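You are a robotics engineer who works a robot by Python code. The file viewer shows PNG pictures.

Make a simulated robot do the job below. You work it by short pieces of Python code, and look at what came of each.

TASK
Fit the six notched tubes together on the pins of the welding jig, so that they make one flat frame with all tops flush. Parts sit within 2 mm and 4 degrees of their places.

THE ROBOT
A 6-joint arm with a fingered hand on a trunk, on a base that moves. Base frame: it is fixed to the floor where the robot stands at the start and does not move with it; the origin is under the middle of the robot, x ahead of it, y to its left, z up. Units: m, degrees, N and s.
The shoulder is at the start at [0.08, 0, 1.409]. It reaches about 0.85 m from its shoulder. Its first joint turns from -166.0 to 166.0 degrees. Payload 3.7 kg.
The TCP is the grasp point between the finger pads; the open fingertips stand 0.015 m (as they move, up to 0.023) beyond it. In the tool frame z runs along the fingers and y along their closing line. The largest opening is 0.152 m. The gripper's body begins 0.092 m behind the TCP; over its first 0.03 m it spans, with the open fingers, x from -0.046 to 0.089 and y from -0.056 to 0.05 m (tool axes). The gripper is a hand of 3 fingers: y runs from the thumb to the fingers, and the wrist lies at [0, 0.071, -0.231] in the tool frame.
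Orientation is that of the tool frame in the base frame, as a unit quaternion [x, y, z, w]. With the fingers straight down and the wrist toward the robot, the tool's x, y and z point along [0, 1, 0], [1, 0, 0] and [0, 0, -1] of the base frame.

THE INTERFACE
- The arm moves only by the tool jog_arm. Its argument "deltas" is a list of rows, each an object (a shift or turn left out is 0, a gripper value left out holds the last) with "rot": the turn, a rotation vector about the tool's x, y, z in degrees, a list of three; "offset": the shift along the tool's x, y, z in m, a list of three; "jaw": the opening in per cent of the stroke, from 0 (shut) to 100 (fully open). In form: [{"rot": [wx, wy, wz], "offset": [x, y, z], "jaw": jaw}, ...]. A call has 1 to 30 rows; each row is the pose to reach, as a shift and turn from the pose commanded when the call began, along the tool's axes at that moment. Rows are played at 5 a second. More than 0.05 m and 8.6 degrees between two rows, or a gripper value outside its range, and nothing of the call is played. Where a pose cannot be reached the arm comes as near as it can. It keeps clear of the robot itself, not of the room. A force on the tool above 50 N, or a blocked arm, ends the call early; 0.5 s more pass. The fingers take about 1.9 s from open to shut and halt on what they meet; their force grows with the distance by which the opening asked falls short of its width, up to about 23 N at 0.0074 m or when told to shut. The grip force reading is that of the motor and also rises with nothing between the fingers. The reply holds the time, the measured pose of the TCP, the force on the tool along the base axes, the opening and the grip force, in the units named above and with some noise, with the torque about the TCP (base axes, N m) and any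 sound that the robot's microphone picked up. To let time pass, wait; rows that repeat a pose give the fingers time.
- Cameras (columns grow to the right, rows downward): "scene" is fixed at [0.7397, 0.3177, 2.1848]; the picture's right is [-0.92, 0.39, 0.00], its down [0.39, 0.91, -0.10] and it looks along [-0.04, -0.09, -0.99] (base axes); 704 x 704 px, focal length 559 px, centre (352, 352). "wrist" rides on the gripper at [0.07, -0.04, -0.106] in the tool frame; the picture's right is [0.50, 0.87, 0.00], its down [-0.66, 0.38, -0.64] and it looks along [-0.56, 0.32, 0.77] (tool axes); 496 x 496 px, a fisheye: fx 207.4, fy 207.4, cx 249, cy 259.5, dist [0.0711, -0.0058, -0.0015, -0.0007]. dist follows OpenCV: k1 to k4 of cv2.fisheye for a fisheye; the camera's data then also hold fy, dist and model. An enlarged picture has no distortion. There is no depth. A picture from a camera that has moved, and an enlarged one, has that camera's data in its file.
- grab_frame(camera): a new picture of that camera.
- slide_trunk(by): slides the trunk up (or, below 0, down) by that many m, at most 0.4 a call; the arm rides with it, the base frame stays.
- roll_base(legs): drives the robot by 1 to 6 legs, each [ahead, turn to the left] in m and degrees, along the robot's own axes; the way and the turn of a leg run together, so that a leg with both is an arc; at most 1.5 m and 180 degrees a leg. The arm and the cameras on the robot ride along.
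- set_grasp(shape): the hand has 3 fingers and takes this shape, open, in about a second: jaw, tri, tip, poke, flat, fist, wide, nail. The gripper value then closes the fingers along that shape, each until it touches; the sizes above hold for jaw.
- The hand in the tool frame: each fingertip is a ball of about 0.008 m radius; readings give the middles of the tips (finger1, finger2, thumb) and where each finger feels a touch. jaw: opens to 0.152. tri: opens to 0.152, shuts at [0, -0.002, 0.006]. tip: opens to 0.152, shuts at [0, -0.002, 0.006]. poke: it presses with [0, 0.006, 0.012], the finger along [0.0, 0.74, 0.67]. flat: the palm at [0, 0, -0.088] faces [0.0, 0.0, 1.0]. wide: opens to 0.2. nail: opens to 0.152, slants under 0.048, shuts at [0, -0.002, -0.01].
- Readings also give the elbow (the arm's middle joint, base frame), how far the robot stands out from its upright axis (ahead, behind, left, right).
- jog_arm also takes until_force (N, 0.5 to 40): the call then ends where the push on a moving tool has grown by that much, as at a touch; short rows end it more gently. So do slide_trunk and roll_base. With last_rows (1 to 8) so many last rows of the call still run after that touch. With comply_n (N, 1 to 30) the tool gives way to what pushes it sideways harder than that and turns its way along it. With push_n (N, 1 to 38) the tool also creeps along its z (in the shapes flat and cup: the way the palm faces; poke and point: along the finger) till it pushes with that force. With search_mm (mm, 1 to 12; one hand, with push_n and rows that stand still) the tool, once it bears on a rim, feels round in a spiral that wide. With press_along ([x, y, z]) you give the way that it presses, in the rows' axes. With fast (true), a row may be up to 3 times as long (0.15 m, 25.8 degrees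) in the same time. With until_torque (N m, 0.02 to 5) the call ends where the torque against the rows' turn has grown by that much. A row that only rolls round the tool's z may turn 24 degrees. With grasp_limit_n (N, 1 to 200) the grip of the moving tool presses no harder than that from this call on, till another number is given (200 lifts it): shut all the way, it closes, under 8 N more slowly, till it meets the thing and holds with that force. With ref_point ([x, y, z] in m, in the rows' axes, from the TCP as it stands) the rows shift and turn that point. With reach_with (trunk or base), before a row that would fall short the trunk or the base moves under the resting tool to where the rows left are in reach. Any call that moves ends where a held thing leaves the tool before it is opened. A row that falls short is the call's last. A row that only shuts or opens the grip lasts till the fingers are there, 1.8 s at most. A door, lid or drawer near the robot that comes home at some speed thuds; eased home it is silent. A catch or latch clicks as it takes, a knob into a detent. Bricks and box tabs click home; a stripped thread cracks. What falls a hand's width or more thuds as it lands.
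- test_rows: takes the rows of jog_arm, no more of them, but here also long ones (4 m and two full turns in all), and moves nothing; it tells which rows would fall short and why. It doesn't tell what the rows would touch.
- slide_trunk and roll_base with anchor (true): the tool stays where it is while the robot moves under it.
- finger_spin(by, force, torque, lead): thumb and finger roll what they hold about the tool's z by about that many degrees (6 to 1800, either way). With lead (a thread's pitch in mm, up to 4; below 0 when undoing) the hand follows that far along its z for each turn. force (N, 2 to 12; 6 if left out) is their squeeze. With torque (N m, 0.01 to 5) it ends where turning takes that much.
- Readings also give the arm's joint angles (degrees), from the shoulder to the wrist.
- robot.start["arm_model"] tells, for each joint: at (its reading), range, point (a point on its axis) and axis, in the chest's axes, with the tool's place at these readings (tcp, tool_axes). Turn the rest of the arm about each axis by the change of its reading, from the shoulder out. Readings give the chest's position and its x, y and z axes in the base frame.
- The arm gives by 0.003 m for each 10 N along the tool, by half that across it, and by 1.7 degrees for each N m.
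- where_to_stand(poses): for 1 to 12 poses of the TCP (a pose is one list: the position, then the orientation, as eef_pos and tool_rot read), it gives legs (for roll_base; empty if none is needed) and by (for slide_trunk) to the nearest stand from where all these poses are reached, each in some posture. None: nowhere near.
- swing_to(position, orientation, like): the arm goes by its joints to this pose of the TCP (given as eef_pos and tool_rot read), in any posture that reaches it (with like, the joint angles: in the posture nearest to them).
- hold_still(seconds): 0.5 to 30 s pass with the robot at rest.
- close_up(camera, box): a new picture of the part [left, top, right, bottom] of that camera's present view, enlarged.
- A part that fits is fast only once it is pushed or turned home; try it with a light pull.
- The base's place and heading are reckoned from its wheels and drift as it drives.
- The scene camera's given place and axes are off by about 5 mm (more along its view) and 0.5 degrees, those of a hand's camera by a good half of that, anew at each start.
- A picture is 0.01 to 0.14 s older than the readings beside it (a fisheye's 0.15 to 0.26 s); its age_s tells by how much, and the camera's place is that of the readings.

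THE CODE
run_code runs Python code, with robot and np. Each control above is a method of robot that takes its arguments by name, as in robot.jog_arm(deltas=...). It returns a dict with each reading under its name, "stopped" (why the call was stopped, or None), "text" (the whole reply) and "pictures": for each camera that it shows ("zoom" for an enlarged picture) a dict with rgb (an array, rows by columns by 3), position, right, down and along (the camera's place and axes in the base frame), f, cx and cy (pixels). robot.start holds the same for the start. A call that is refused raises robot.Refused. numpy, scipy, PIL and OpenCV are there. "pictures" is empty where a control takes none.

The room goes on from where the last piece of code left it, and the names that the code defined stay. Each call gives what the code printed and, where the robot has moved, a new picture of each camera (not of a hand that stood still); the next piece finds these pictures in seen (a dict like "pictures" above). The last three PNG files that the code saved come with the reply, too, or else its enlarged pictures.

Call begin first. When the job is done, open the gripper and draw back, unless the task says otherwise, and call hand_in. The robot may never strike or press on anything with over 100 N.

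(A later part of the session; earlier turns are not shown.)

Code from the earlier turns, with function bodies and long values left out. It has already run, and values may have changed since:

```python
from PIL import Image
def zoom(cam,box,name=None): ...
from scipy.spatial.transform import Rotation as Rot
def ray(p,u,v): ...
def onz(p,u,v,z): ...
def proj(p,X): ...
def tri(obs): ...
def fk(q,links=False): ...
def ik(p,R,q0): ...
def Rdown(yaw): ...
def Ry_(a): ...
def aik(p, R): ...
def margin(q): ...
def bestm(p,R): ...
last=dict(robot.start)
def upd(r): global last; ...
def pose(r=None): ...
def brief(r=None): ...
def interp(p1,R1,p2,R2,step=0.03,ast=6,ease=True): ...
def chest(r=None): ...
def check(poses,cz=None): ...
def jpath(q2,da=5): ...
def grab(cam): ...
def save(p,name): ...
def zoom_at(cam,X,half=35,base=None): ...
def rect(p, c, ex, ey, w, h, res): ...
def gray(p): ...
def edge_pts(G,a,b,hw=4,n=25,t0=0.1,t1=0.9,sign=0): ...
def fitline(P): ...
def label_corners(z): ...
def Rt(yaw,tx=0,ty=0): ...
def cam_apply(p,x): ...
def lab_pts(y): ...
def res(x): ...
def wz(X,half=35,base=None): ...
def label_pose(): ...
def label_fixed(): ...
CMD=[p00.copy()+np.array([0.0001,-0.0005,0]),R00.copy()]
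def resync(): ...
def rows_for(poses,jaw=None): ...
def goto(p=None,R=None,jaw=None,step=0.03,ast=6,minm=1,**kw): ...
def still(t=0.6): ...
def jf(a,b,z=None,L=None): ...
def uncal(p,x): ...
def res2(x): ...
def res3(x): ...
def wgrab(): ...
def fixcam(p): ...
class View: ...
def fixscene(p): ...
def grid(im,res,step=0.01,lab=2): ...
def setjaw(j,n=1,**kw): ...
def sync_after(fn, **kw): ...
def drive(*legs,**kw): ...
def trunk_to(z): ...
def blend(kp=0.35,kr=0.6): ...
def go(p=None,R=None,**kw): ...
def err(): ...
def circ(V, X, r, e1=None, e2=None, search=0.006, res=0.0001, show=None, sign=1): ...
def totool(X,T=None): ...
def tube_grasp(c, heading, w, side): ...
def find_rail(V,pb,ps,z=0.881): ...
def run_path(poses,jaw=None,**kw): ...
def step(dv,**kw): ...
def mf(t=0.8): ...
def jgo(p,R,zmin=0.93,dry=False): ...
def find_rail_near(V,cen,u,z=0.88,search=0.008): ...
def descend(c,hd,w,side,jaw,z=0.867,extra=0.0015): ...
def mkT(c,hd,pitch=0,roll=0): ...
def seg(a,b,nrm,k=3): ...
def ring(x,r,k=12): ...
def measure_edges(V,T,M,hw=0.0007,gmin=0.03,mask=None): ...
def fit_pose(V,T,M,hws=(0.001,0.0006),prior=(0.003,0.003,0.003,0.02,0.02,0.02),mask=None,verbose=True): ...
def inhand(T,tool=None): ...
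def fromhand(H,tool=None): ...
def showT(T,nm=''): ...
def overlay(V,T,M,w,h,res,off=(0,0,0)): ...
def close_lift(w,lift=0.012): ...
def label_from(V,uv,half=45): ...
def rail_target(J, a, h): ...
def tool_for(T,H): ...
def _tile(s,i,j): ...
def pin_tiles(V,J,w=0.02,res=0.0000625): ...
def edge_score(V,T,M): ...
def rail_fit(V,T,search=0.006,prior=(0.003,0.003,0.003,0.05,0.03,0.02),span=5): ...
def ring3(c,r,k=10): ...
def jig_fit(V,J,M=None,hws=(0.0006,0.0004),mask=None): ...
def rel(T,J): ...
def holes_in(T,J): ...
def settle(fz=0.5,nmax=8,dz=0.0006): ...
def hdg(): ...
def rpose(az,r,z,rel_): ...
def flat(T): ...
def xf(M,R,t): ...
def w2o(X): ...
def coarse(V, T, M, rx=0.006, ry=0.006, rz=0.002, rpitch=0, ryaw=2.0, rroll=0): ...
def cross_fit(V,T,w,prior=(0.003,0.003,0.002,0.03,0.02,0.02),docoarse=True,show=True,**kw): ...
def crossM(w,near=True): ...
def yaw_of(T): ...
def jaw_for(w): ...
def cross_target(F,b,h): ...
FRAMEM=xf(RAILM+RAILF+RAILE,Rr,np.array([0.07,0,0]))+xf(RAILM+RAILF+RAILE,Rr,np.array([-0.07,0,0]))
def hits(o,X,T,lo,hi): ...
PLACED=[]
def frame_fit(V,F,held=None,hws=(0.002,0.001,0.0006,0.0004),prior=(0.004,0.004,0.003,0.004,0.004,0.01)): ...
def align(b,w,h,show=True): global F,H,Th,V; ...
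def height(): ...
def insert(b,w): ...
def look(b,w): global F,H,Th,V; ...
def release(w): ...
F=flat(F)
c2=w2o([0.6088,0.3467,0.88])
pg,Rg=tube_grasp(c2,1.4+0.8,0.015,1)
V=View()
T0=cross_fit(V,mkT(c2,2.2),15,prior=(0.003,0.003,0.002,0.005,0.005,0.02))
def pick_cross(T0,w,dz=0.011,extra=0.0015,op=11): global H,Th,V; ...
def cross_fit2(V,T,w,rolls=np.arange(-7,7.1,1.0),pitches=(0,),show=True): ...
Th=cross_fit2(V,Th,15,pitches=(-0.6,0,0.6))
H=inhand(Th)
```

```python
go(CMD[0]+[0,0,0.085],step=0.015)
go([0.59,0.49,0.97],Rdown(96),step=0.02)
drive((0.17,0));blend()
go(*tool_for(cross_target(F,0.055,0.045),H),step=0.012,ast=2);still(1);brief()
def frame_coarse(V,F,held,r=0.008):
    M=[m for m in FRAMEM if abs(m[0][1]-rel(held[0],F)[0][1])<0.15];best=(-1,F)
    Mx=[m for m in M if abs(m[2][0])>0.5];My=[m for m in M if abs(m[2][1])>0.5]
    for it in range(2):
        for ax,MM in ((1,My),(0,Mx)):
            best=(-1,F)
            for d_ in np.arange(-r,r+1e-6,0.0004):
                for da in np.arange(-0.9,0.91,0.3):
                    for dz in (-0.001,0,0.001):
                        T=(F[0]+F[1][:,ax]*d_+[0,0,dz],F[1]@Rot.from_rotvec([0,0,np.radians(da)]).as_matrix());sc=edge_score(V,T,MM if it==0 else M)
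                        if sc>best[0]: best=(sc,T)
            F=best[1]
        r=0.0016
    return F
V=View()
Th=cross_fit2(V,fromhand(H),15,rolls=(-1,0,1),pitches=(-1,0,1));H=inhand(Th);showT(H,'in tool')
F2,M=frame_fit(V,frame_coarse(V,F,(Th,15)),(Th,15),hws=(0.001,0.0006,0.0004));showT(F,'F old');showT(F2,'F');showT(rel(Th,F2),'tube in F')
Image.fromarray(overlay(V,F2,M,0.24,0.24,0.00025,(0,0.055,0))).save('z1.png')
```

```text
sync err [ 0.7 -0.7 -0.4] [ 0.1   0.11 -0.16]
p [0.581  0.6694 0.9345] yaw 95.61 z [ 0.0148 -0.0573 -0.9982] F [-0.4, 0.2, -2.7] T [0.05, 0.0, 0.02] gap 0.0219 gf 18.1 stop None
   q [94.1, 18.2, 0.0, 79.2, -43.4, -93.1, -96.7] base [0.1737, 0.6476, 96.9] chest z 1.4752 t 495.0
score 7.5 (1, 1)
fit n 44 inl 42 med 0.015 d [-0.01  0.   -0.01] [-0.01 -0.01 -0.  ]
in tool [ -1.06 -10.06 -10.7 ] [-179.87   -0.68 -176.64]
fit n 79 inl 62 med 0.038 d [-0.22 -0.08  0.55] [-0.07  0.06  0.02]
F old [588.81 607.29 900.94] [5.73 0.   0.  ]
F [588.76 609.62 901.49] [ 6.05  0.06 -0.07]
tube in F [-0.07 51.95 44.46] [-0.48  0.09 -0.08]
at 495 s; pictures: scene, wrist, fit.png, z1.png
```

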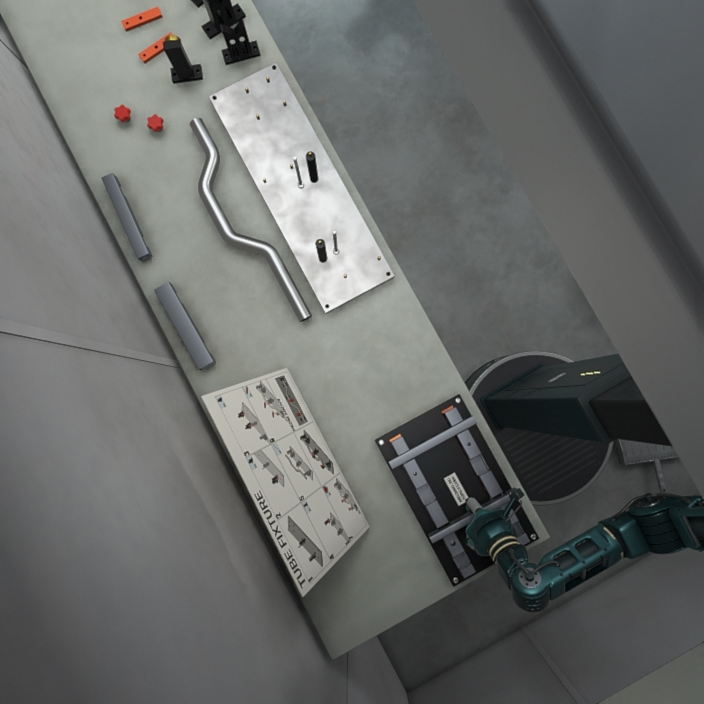

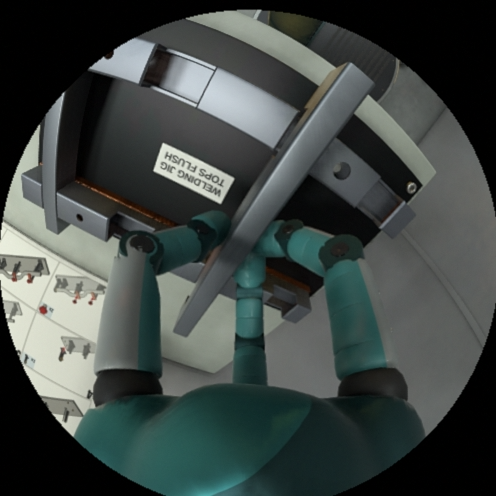

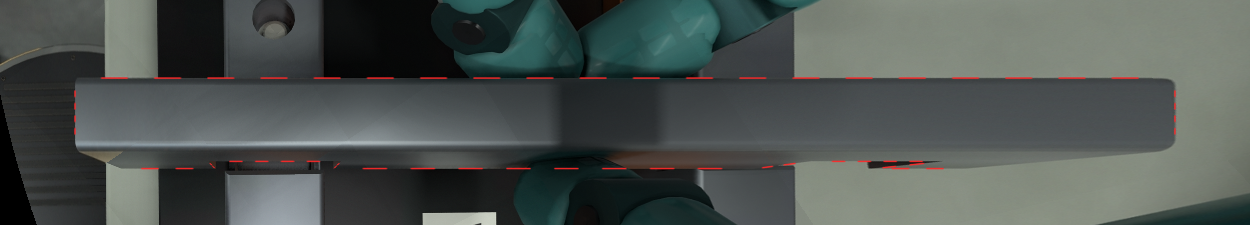

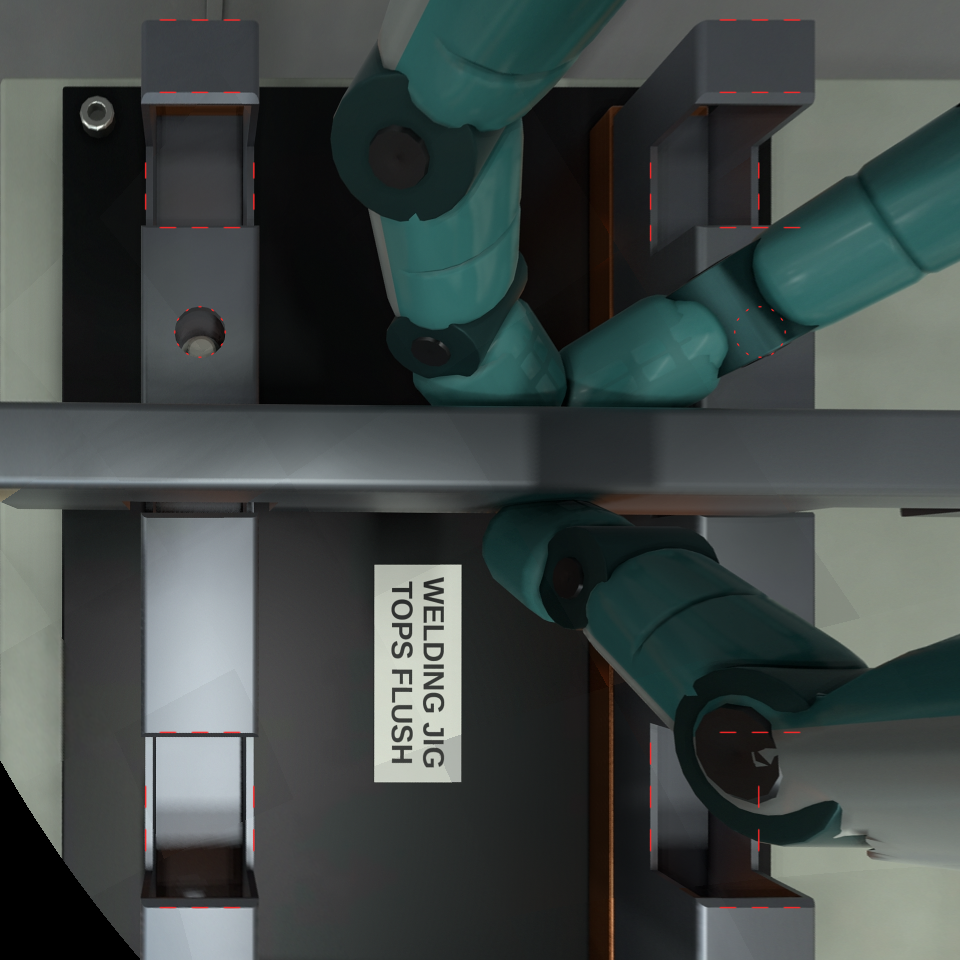

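```python
F=F2
goto(*tool_for(cross_target(F,0.055,0.038),H),step=0.004,ast=1)
align(0.055,15,0.020)
```

```text
fit n 48 inl 45 med 0.018 d [-0.24  0.07 -0.18] [-0.23 -0.22 -0.06]
fit n 76 inl 69 med 0.038 d [0.02 0.29 0.85] [ 0.01 -0.1  -0.01]
in tool [ -0.82  -9.98 -10.53] [-179.8    -0.46 -176.87]
F [588.75 609.91 902.34] [ 6.05 -0.04 -0.06]
tube in F [-0.23 54.79 18.96] [-0.05 -0.12 -0.24]
force [-0.17  0.02 -2.43]
at 499 s; pictures: scene, wrist, fit.png, z1.png
```

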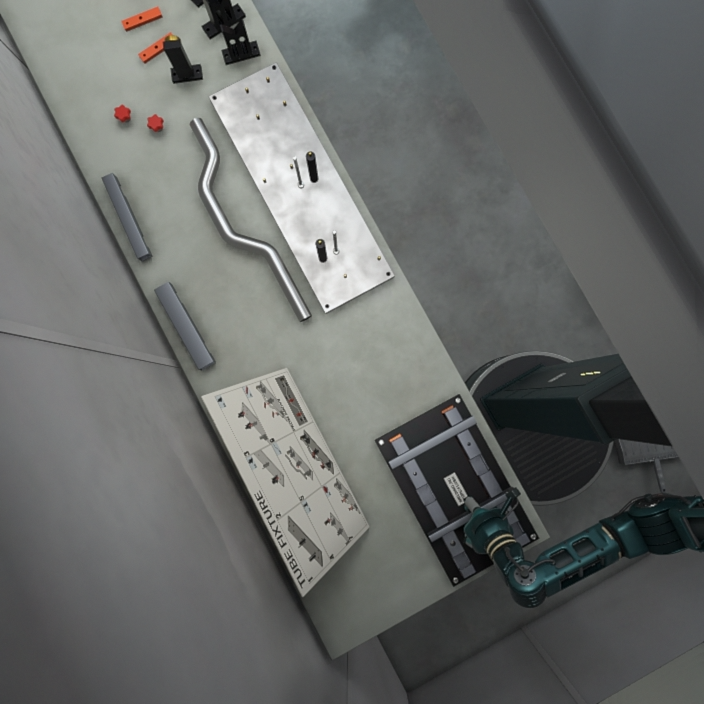

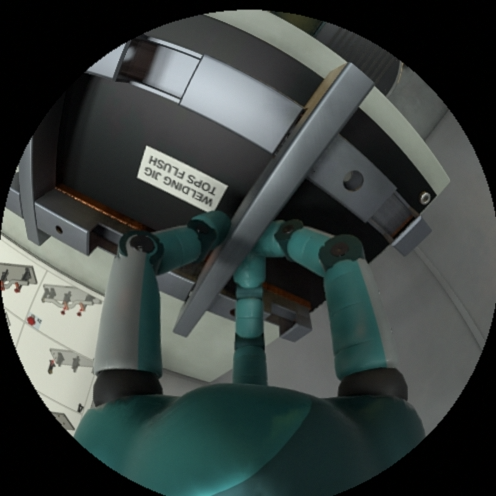

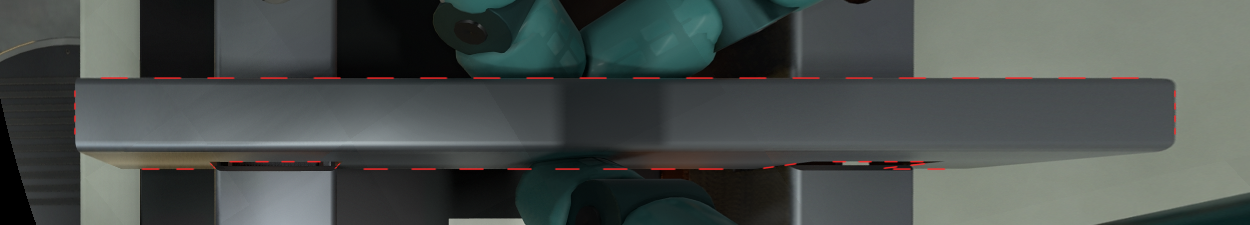

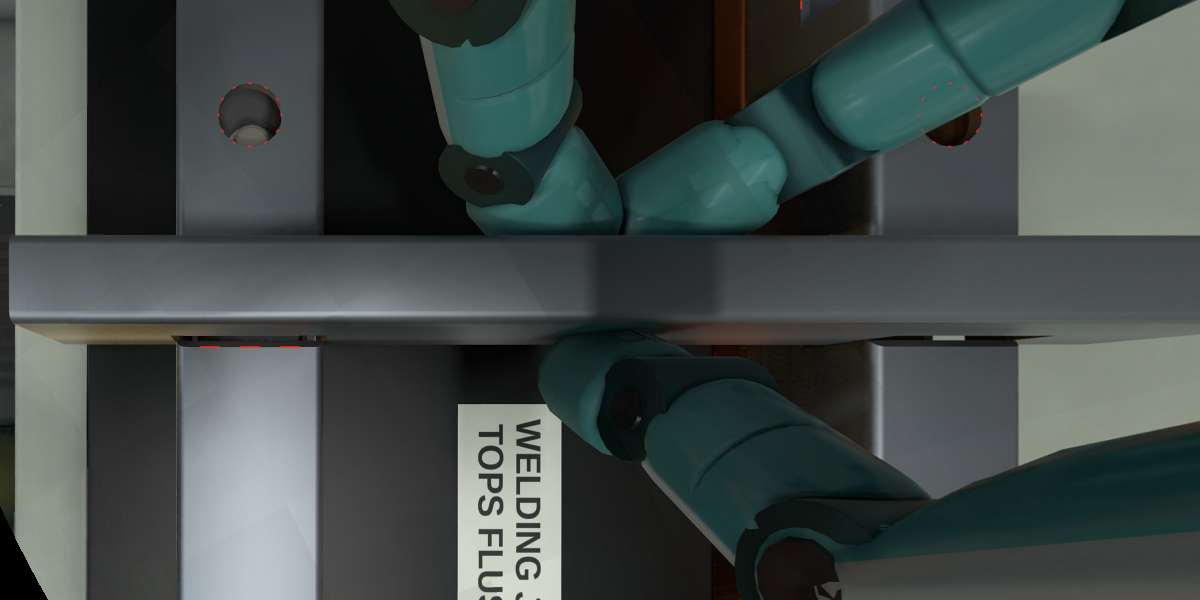

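```python
insert(0.055,15)
if height()<0.002: ok=settle(fz=2.5)
look(0.055,15)
```

```text
(array([-0.41,  0.26, -2.44]), array([-0.01,  0.01, -0.02])) h 9.0
(array([ 0.31, -0.07, -0.36]), array([-0.02,  0.01,  0.  ])) h -1.0
  z 0.8896 [ 0.52  0.69 -0.05] [-0.03 -0.01  0.02]
  z 0.8890 [ 1.35 -0.31  2.7 ] [-0.05 -0.01  0.01]
fit n 31 inl 26 med 0.041 d [-0.48  0.32 -0.4 ] [-0.52 -0.27 -0.22]
fit n 69 inl 60 med 0.025 d [ 0.88  0.3  -1.43] [-0.12  0.42  0.07]
in tool [ -0.34  -9.23 -10.17] [-179.37   -0.21 -177.39]
F [589.59 610.3  900.9 ] [ 6.11  0.38 -0.18]
tube in F [-1.29 55.43 -1.06] [-0.49 -0.69 -0.39]
at 508 s; pictures: scene, wrist, fit.png, z1.png
```

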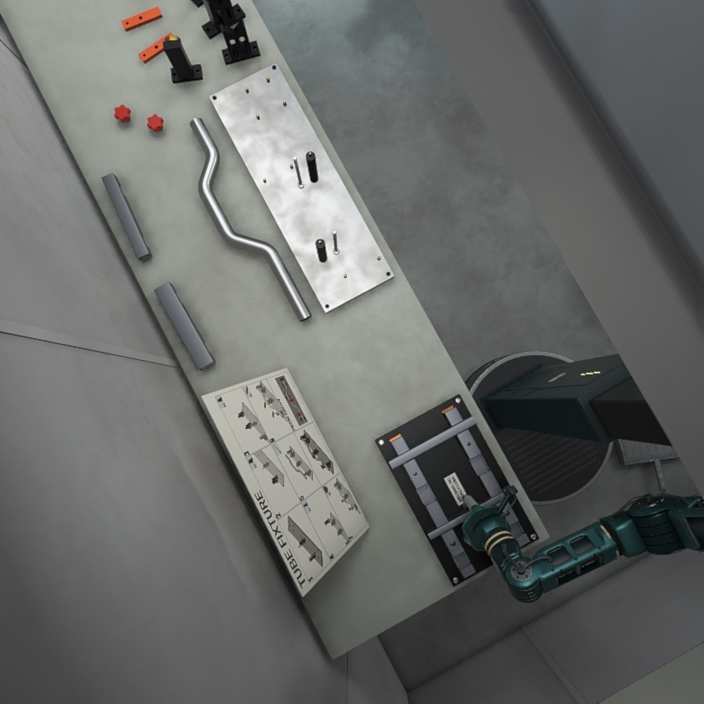

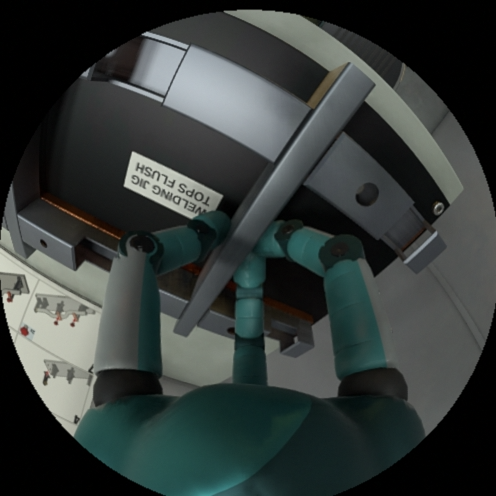

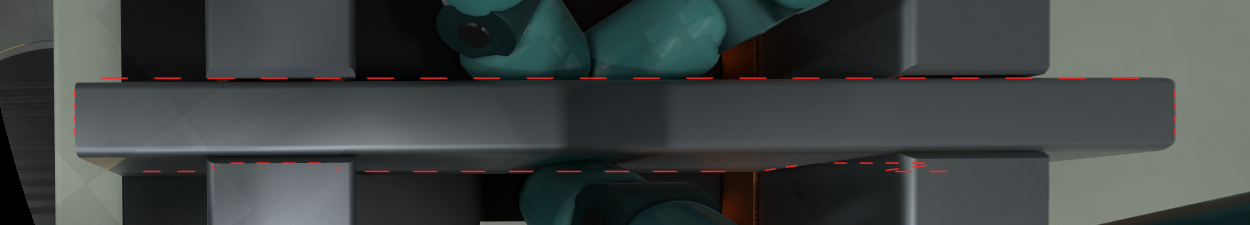

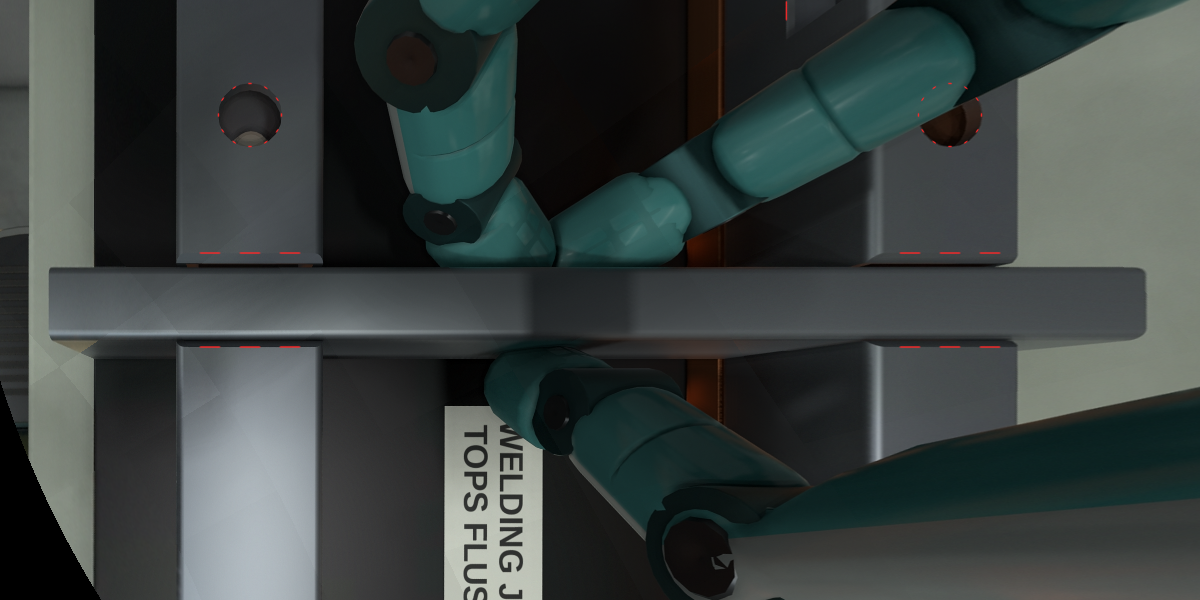

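```python
release(15);PLACED.append((0.055,15));F=flat(F)
go(CMD[0]+[0,0,0.05],Rdown(100))
go(CMD[0]+[0,0,0.07],Rdown(125))
drive((-0.30,0));blend()
jgo(*rpose(-20,0.40,1.09,150),zmin=1.0)
drive((-0.66,0));blend();still();brief()
```

```text
touch None [-0.17, -0.01, -0.22]
sync err [-1.5 -1.  -0.9] [ 0.09 -0.1  -0.06]
margin 14 14 n 20 min [0.2993 0.4024 1.0503] max [0.622  0.8202 1.09  ]
sync err [-0.3  1.3  1.1] [-0.09 -0.05  0.03]
p [0.3798 0.1873 1.0924] yaw -133.69 z [ 0.0011 -0.0026 -1.    ] F [0.2, -0.9, -0.2] T [0.02, 0.01, 0.01] gap 0.04 gf 0.1 stop None
   q [14.3, 16.9, 0.0, 119.0, -22.6, -100.9, -155.4] base [0.2976, -0.2806, 96.6] chest z 1.4744 t 528.9
at 529 s; pictures: scene, wrist
```

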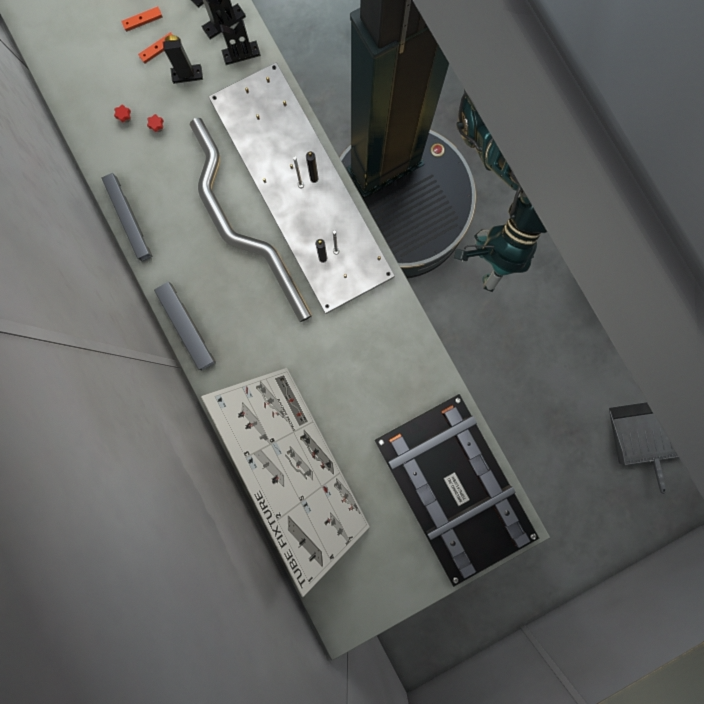

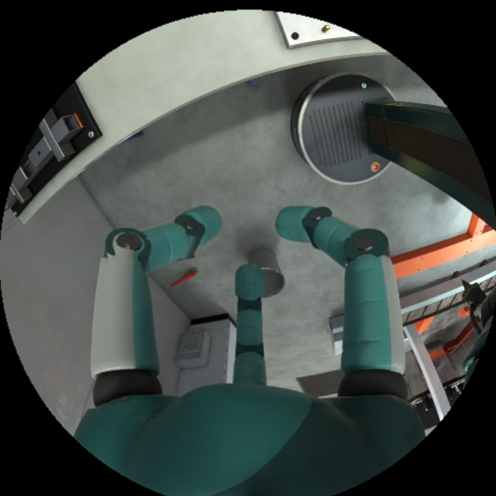

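```python
drive((0,-94),(0.15,0));blend();brief()
c4=w2o([1.0287,-0.0215,0.88]);print(c4)
pg,Rg=tube_grasp(c4,97.7,0.04,1)
for cz in (1.44,1.40,1.36,1.33): print(cz,check([(np.r_[pg[:2],z],Rg) for z in (1.04,0.95,0.9,0.867)],cz))
```

```text
sync err [-1.7  2.4  0.2] [-0.04 -0.09 -0.02]
p [ 0.9032 -0.3864  1.0931] yaw 132.82 z [ 0.0026 -0.0011 -1.    ] F [-0.6, -1.2, 0.2] T [0.01, -0.03, 0.0] gap 0.04 gf 0.0 stop None
   q [14.3, 16.8, 0.0, 119.0, -22.6, -100.8, -155.4] base [0.4479, -0.2734, 3.0] chest z 1.4753 t 534.4
[1.04   0.0136 0.8789]
1.44 [15, 22, 2, -99]
1.4 [14, 18, 21, 7]
1.36 [12, 16, 19, 22]
1.33 [11, 14, 17, 19]
at 534 s; pictures: scene, wrist
```

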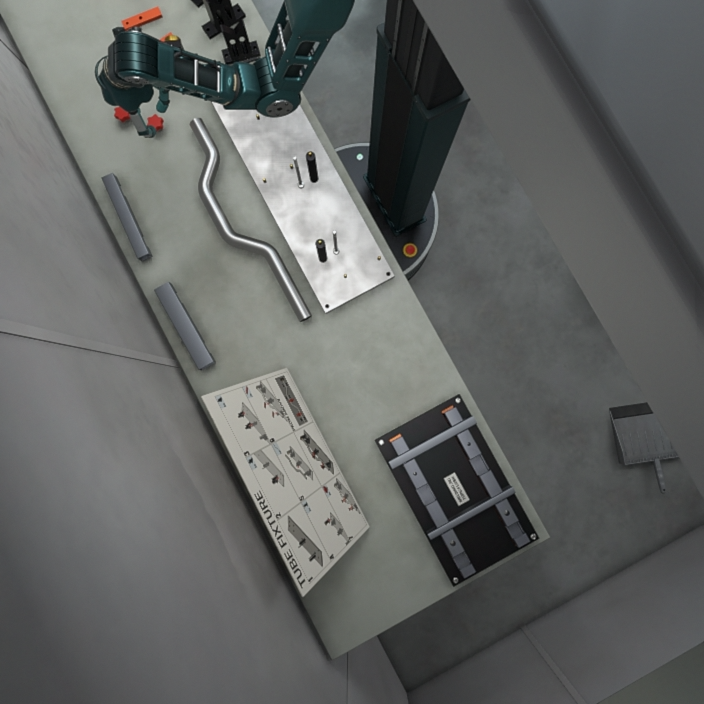

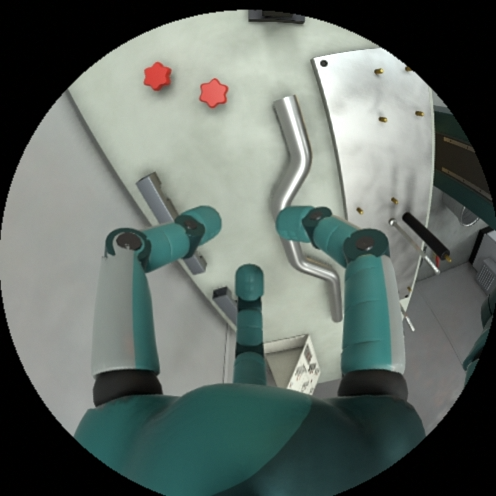

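```python
setjaw(46,2)
go([0.93,-0.20,1.07],Rdown(160));trunk_to(1.42)
go([0.94,-0.03,0.99],Rdown(180));still();brief();print(last['elbow'])
V=View()
zs=zoom('scene',[0,230,240,470],'z1.png')
zw=zoom('wrist',[20,60,200,330],'z2.png')
```

```text
sync err [ 1.1  0.7 -3.2] [-0.01  0.02  0.02]
p [ 0.9413 -0.0316  0.9858] yaw 179.68 z [-0.0028  0.     -1.    ] F [-0.1, 0.7, 0.3] T [-0.03, 0.01, 0.01] gap 0.0689 gf 0.0 stop None
   q [-31.6, 24.4, 0.0, 94.0, -21.7, -84.4, -149.5] base [0.448, -0.2734, 3.0] chest z 1.421 t 541.9
[0.6674, -0.1712, 1.1235]
at 542 s; pictures: scene, wrist, z1.png, z2.png
```

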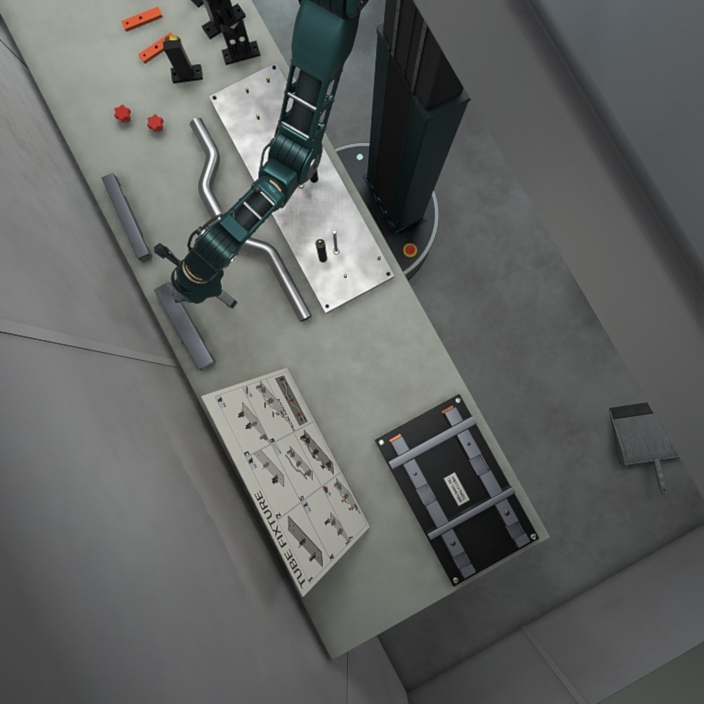

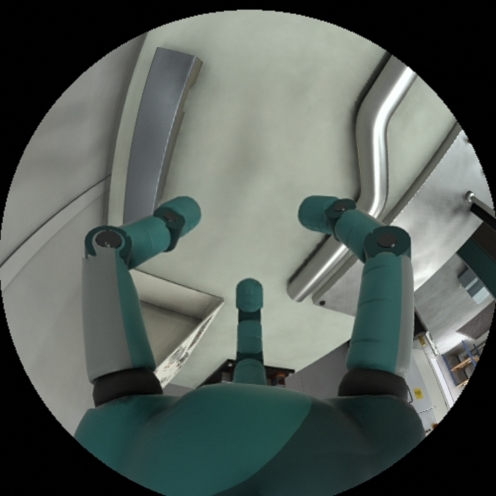

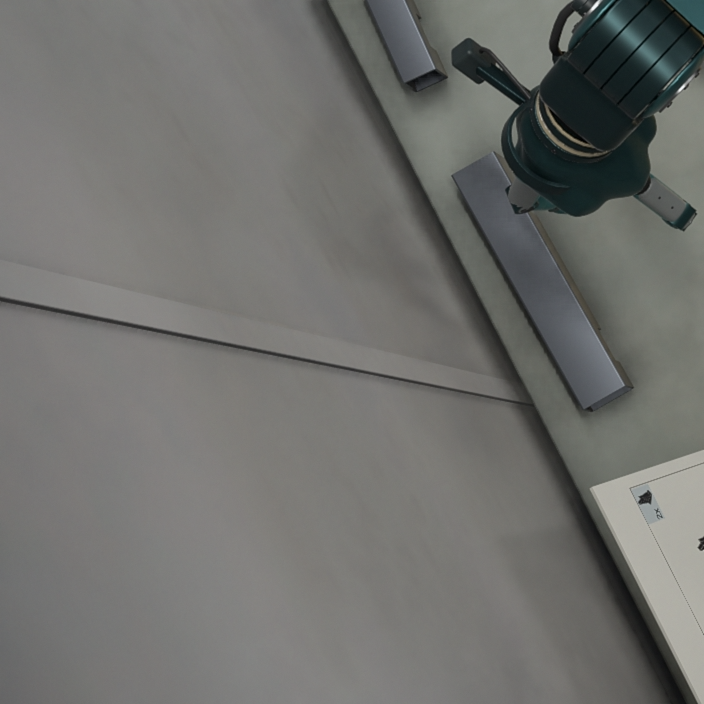

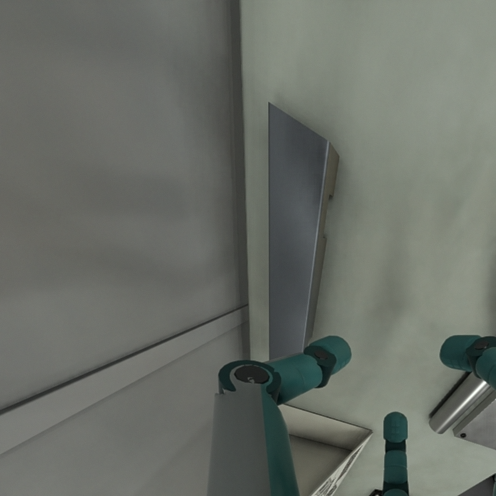

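```python
for k in ['position','right','down','along']: zw[k]=V.p[k]
Tc=cross_fit(V,mkT(c4,97.7+180),40,prior=(0.003,0.003,0.002,0.005,0.005,0.02),rx=0.012,ry=0.012,docoarse=False) if False else None
a=onz(V.p,157,47,0.88);b=onz(V.p,197,55,0.88);print('c4 end corners odom',a,b)
aw=onz(zs,451,176,0.88);bw=onz(zs,492,152,0.88);print('scene',aw,bw,w2o(aw),w2o(bw))
off=(a+b)/2-(w2o(aw)+w2o(bw))/2;print(off)
def bearing(p,uv,conv=None):
    o,d=ray(p,*uv);q=o+d
    if conv: o,q=conv(o)+off,conv(q)+off
    return o[:2],(q-o)[:2]/np.linalg.norm((q-o)[:2])
for s_,w_ in [((0,260),(0,414)),((0,297),(0,455)),((300,328),(120,364)),((300,357),(120,390))]:
    o1,d1=bearing(zs,s_,w2o);o2,d2=bearing(zw,w_);t=np.linalg.solve(np.c_[d1,-d2],o2-o1);print(o1+t[0]*d1)
print('table back edge',onz(zw,243,100,0.85),onz(zw,249,330,0.85),'skirting',onz(zw,233,100,0.0),onz(zw,233,100,0.1))
```

```text
c4 end corners odom [ 1.0834 -0.1181  0.88  ] [ 1.0449 -0.1238  0.88  ]
scene [ 1.0618 -0.1262  0.88  ] [ 1.0241 -0.1316  0.88  ] [ 1.0749 -0.0905  0.8789] [ 1.0374 -0.0966  0.8789]
[ 0.008  -0.0274  0.0011]
[1.1147 0.0526]
[1.1123 0.0727]
[1.1102 0.0495]
[1.1101 0.0699]
table back edge [ 1.1145 -0.113   0.85  ] [1.1015 0.0741 0.85  ] skirting [ 1.6188 -0.1464  0.    ] [ 1.5602 -0.142   0.1   ]
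at 542 s; pictures: none, as the robot has not moved
```

```python
hd4=np.degrees(np.arctan2(*(a-b)[1::-1]))+90;u4=np.array([np.cos(np.radians(hd4)),np.sin(np.radians(hd4)),0]);c4=(a+b)/2+u4*0.11;print(c4,hd4)
R=Rt(hd4+90,10,0);print(R[:,2])
go(c4+Rdown(hd4+90)[:,1]*0.045+[0,0,0.08],R);trunk_to(1.40)
go(np.r_[(c4+Rdown(hd4+90)[:,1]*0.025)[:2],0.93],R,step=0.012,until_force=4);still();brief();print(last['elbow'])
V=View();T0=cross_fit(V,mkT(c4,hd4),40,prior=(0.003,0.003,0.002,0.005,0.005,0.02));showT(T0,'c4')
```

```text
[ 1.048  -0.0121  0.88  ] 98.41522991326994
[ 0.1718  0.0254 -0.9848]
sync err [-0.9  0.5 -0. ] [0.11 0.12 0.06]
p [ 1.0221 -0.017   0.93  ] yaw -171.57 z [ 0.1714  0.0339 -0.9846] F [0.2, -0.2, 0.1] T [0.04, 0.0, 0.01] gap 0.0689 gf 0.1 stop None
   q [-28.1, 28.1, 0.0, 75.4, -20.2, -57.4, -153.4] base [0.448, -0.2734, 3.0] chest z 1.4008 t 546.4
[0.6889, -0.1687, 1.1187]
fit n 32 inl 25 med 0.028 d [0.37 0.14 0.43] [ 0.02  0.39 -0.34]
c4 [1053.89  -11.89  880.83] [96.07  0.39  0.02]
at 546 s; pictures: scene, wrist, fit.png
```

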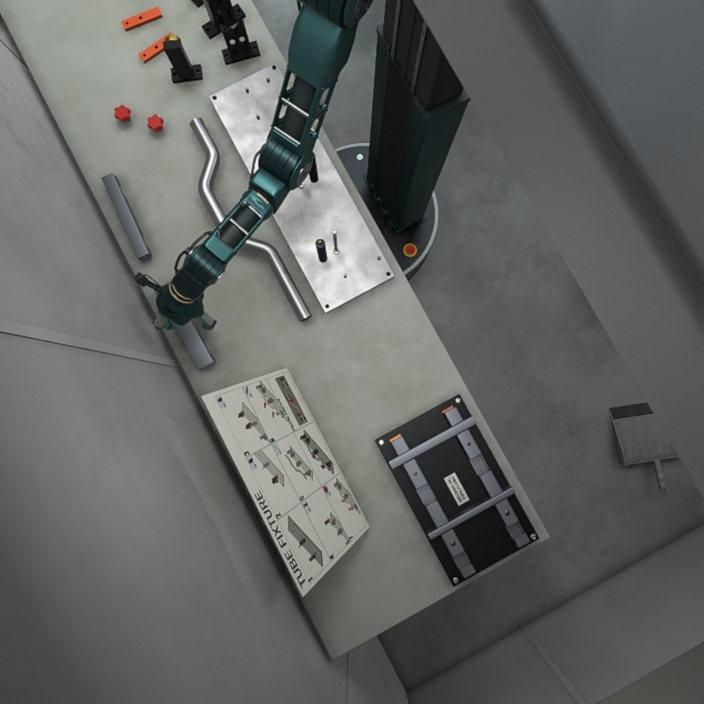

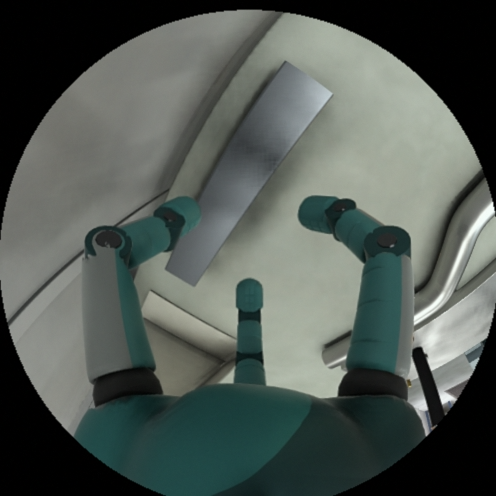

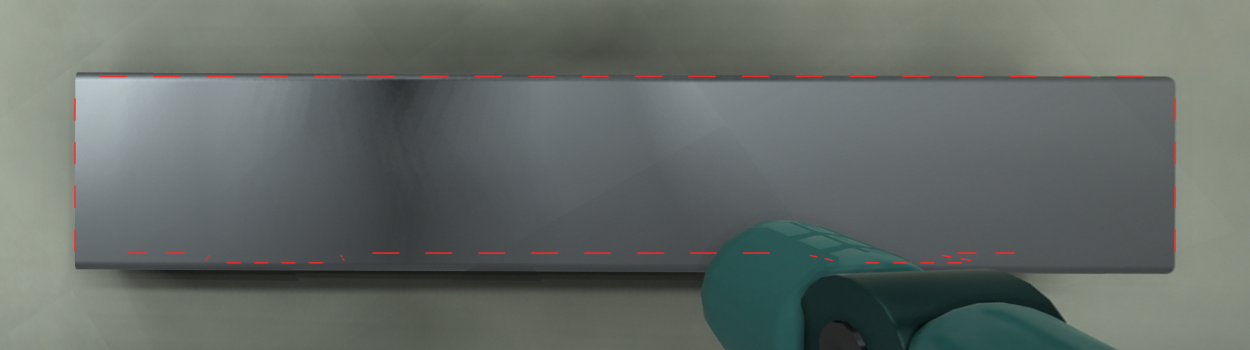

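```python
T0=mkT(T0[0]+T0[1][:,1]*0.0003,95.85)
im1=V.ortho(T0[0]+[0,0,-0.03]+T0[1]@[0,-0.03,0],T0[1][:,0],-T0[1][:,1],0.30,0.12,0.00025)
Image.fromarray(grid(im1,0.00025)).save('z1.png')
zw2=zoom('wrist',[0,170,180,340],'z2.png')
for k in ['position','right','down','along']: zw2[k]=V.p[k]
zw3=zoom('wrist',[30,235,90,295],'z3.png')
for k in ['position','right','down','along']: zw3[k]=V.p[k]
print(V.p['position'],zw['position'])
```

```text
[ 1.0535 -0.0814  1.0378] [ 0.9794 -0.0989  1.0913]
at 546 s; pictures: z1.png, z2.png, z3.png
```

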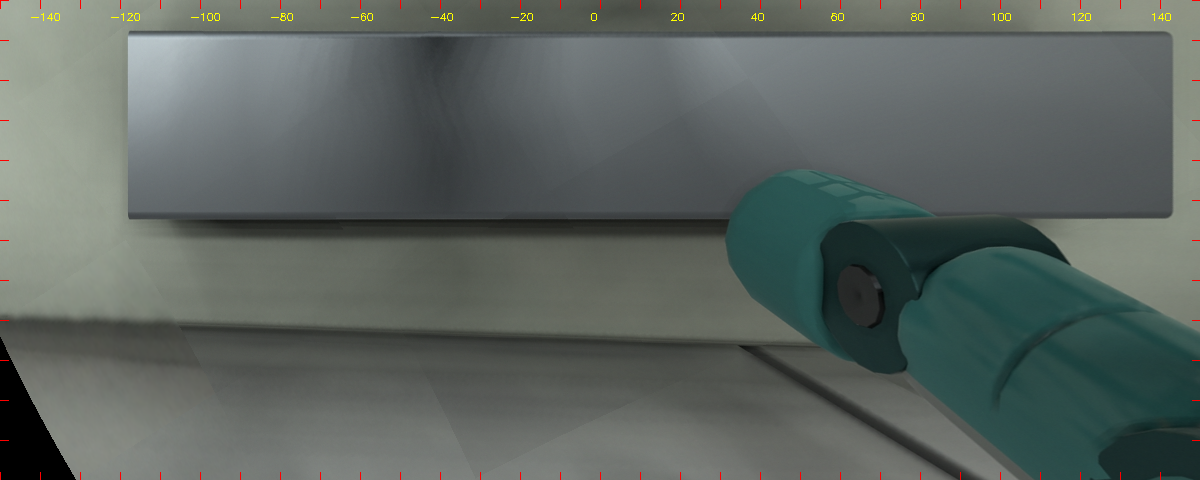

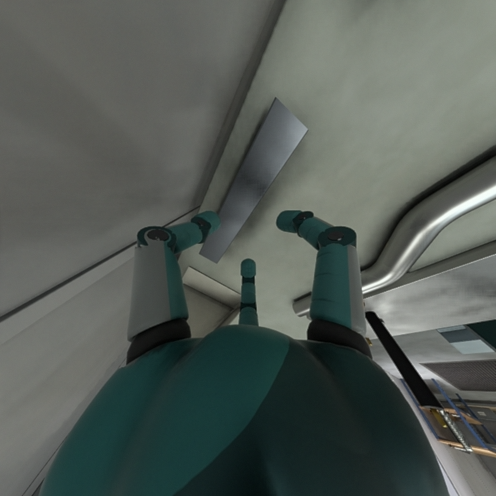

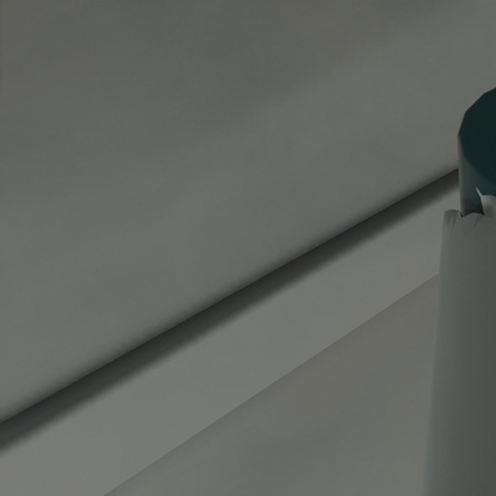

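```python
for nm,s_,w_ in [('batten/wall corner',(0,420),(0,411)),('batten front near edge',(0,449),(0,416)),('batten far edge',(108,495),(0,455))]:
    o1,d1=bearing(zw3,s_);o2,d2=bearing(zw,w_);t=np.linalg.solve(np.c_[d1,-d2],o2-o1);X=np.r_[o1+t[0]*d1,0.88];print(nm,X,T0[1].T@(X-T0[0]))
```

```text
batten/wall corner [1.1199 0.0567 0.88  ] [ 0.0616 -0.0729 -0.0008]
batten front near edge [1.1169 0.0562 0.88  ] [ 0.0613 -0.0699 -0.0008]
batten far edge [1.1139 0.0747 0.88  ] [ 0.0801 -0.0688 -0.0008]
at 546 s; pictures: none, as the robot has not moved
```

```python
def tilt_descend(T0,w,tilt=10,clear=0.0045,hmid=0.0165,shift=0.0005):
    rho=(w/1000+0.016+2*clear)/1.5/np.cos(np.radians(tilt));j=(2*rho-0.016)/0.152*100
    setjaw(j,2);R=Rt(yaw_of(T0)+90,tilt,0)
    mid=T0[0]+T0[1][:,1]*shift+[0,0,-0.03+hmid];p=mid-R@[0,-rho/4,0.006]
    goto(p+[0,0,0.04],R,step=0.008,until_force=3);f,t=mf();print(j,f,last.get('touch'))
    if not last['stopped'] and np.linalg.norm(CMD[0]-p-[0,0,0.04])<0.001:
        goto(p,R,step=0.005,until_force=3);f,t=mf();print('F',f,'touch',last.get('touch'),CMD[0]-p)
tilt_descend(T0,40)
```

```text
47.370815589976694 [0.28 0.11 0.05] None
F [-0.18  0.24  0.03] touch None [0. 0. 0.]
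at 553 s; pictures: scene, wrist
```

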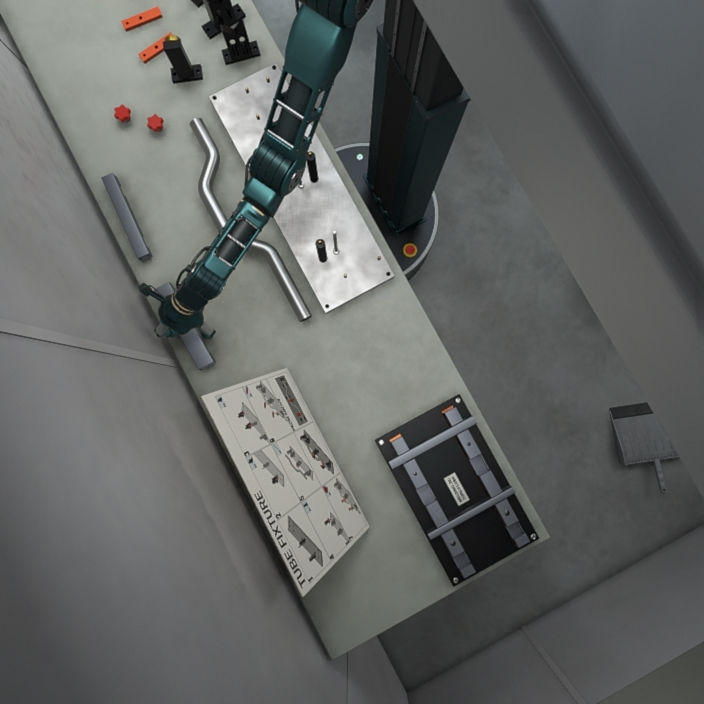

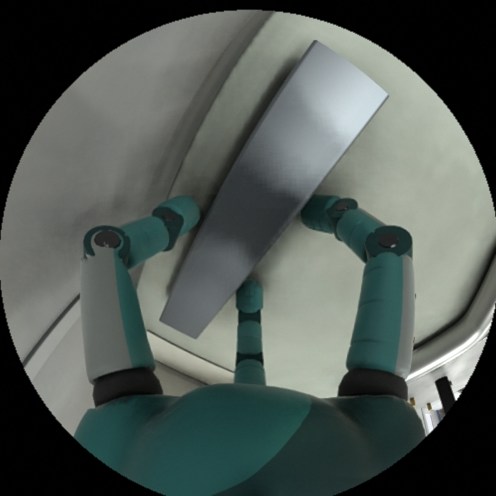

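```python
def grip(w,force=15):
    j=jaw_for(w/1000)
    for dj in (3,-0.5,-3.5,-6,-8.5,-11):
        setjaw(j+dj,3);print(dj,last['finger_gap'],last['grasp_force'])
        if last['grasp_force']>force: break
z0=CMD[0][2]
grip(40)
goto(CMD[0]+[0,0,0.010],step=0.003);f,t=mf();print(f,last['grasp_force'],last['fingertips'],last.get('touch'))
if f[2]<-2.5:
    goto(CMD[0]+T0[1][:,1]*0.09-T0[1][:,0]*0.02,step=0.012,until_force=5);print(mf())
```

```text
3 0.0628 0.0
-0.5 0.0584 0.0
-3.5 0.0547 4.7
-6 0.0538 12.8
-8.5 0.0528 21.7
[-0.01 -0.02 -4.11] 19.4 [[0.0192, 0.0113, 0.0026], [-0.0187, 0.0113, 0.0032], [0.0, -0.0398, 0.006]] [[0.0195, 0.005, 0.009], [-0.0184, 0.0046, 0.01], [-0.0005, -0.0347, 0.0061]]
(array([-0.24, -0.01, -3.94]), array([0.  , 0.09, 0.02]))
at 567 s; pictures: scene, wrist
```

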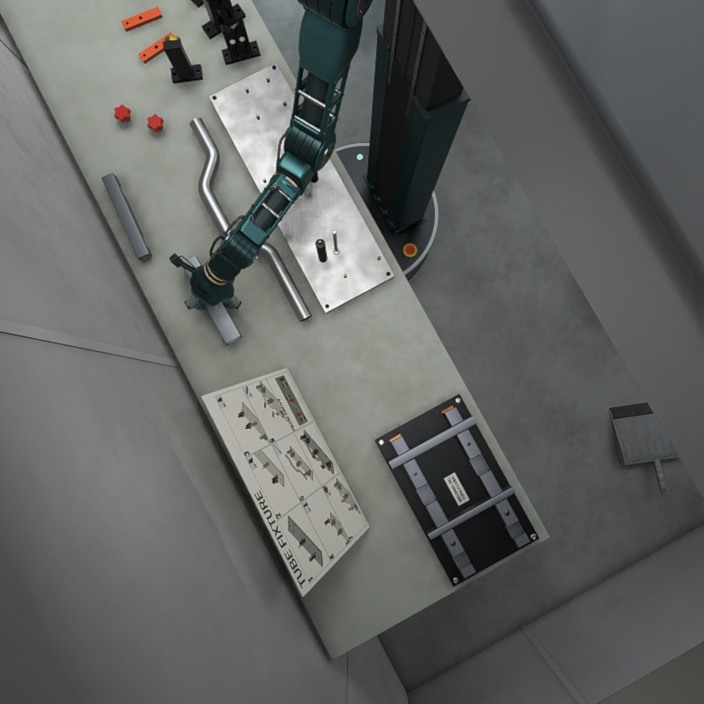

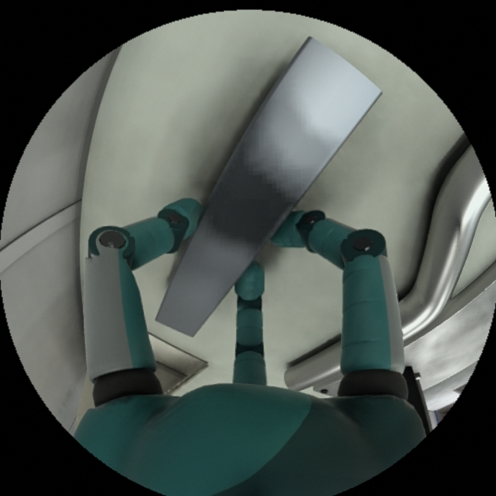

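```python
goto(np.r_[CMD[0][:2],z0-0.003],step=0.002,until_force=3);print(mf())
settle(fz=-1.0)
c4n=T0[0]+T0[1][:,1]*0.09-T0[1][:,0]*0.02+T0[1][:,1]*-0.003
release(40)
pg,Rg=tube_grasp(c4n,95.85,0.04,1)
go(np.r_[pg[:2],0.935],Rg,step=0.01,ast=3);still()
def crossM(w,near=True):
    h=w/2;M=seg((-108,h-0.15,-1.4),(108,h-0.15,-1.4),(0,1,0),20)
    for sg in (-1,1):
        M+=seg((sg*110,-h+2.5,0),(sg*110,h-2.5,0),(1,0,0),4 if w<25 else 7)
        M+=seg((sg*58,-h,-15),(sg*82,-h,-15),(0,1,0),4)+seg((sg*89,-h+0.15,-28.4),(sg*107,-h+0.15,-28.4),(0,1,0),2)
        if w<25:
            for x_ in (54.6,85.4): M+=seg((sg*x_,-h,-17),(sg*x_,-h,-27),(1,0,0),2)
    M+=seg((-50,-h+0.15,-28.4),(50,-h+0.15,-28.4),(0,1,0),8)
    return M
V=View();T0=cross_fit(V,mkT(c4n,95.85),40,prior=(0.003,0.003,0.002,0.005,0.005,0.02));showT(T0,'c4')
```

```text
STOPPED stopped in row 8: the force on the tool changed by as much as was asked; the commanded pose now lies on the ro
(array([ 0.37,  0.58, -2.02]), array([-0.04,  0.08, -0.01]))
  z 0.8708 [ 0.39  0.5  -2.2 ] [-0.06  0.06  0.  ]
  z 0.8702 [-0.24 -0.4   0.13] [-0.02  0.09  0.  ]
touch None [0.46, -0.47, -0.03]
fit n 54 inl 54 med 0.021 d [ 0.08  0.12 -0.01] [-0.22  0.07 -0.03]
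c4 [968.66 -41.08 879.03] [95.62  0.07 -0.22]
at 581 s; pictures: scene, wrist, fit.png
```

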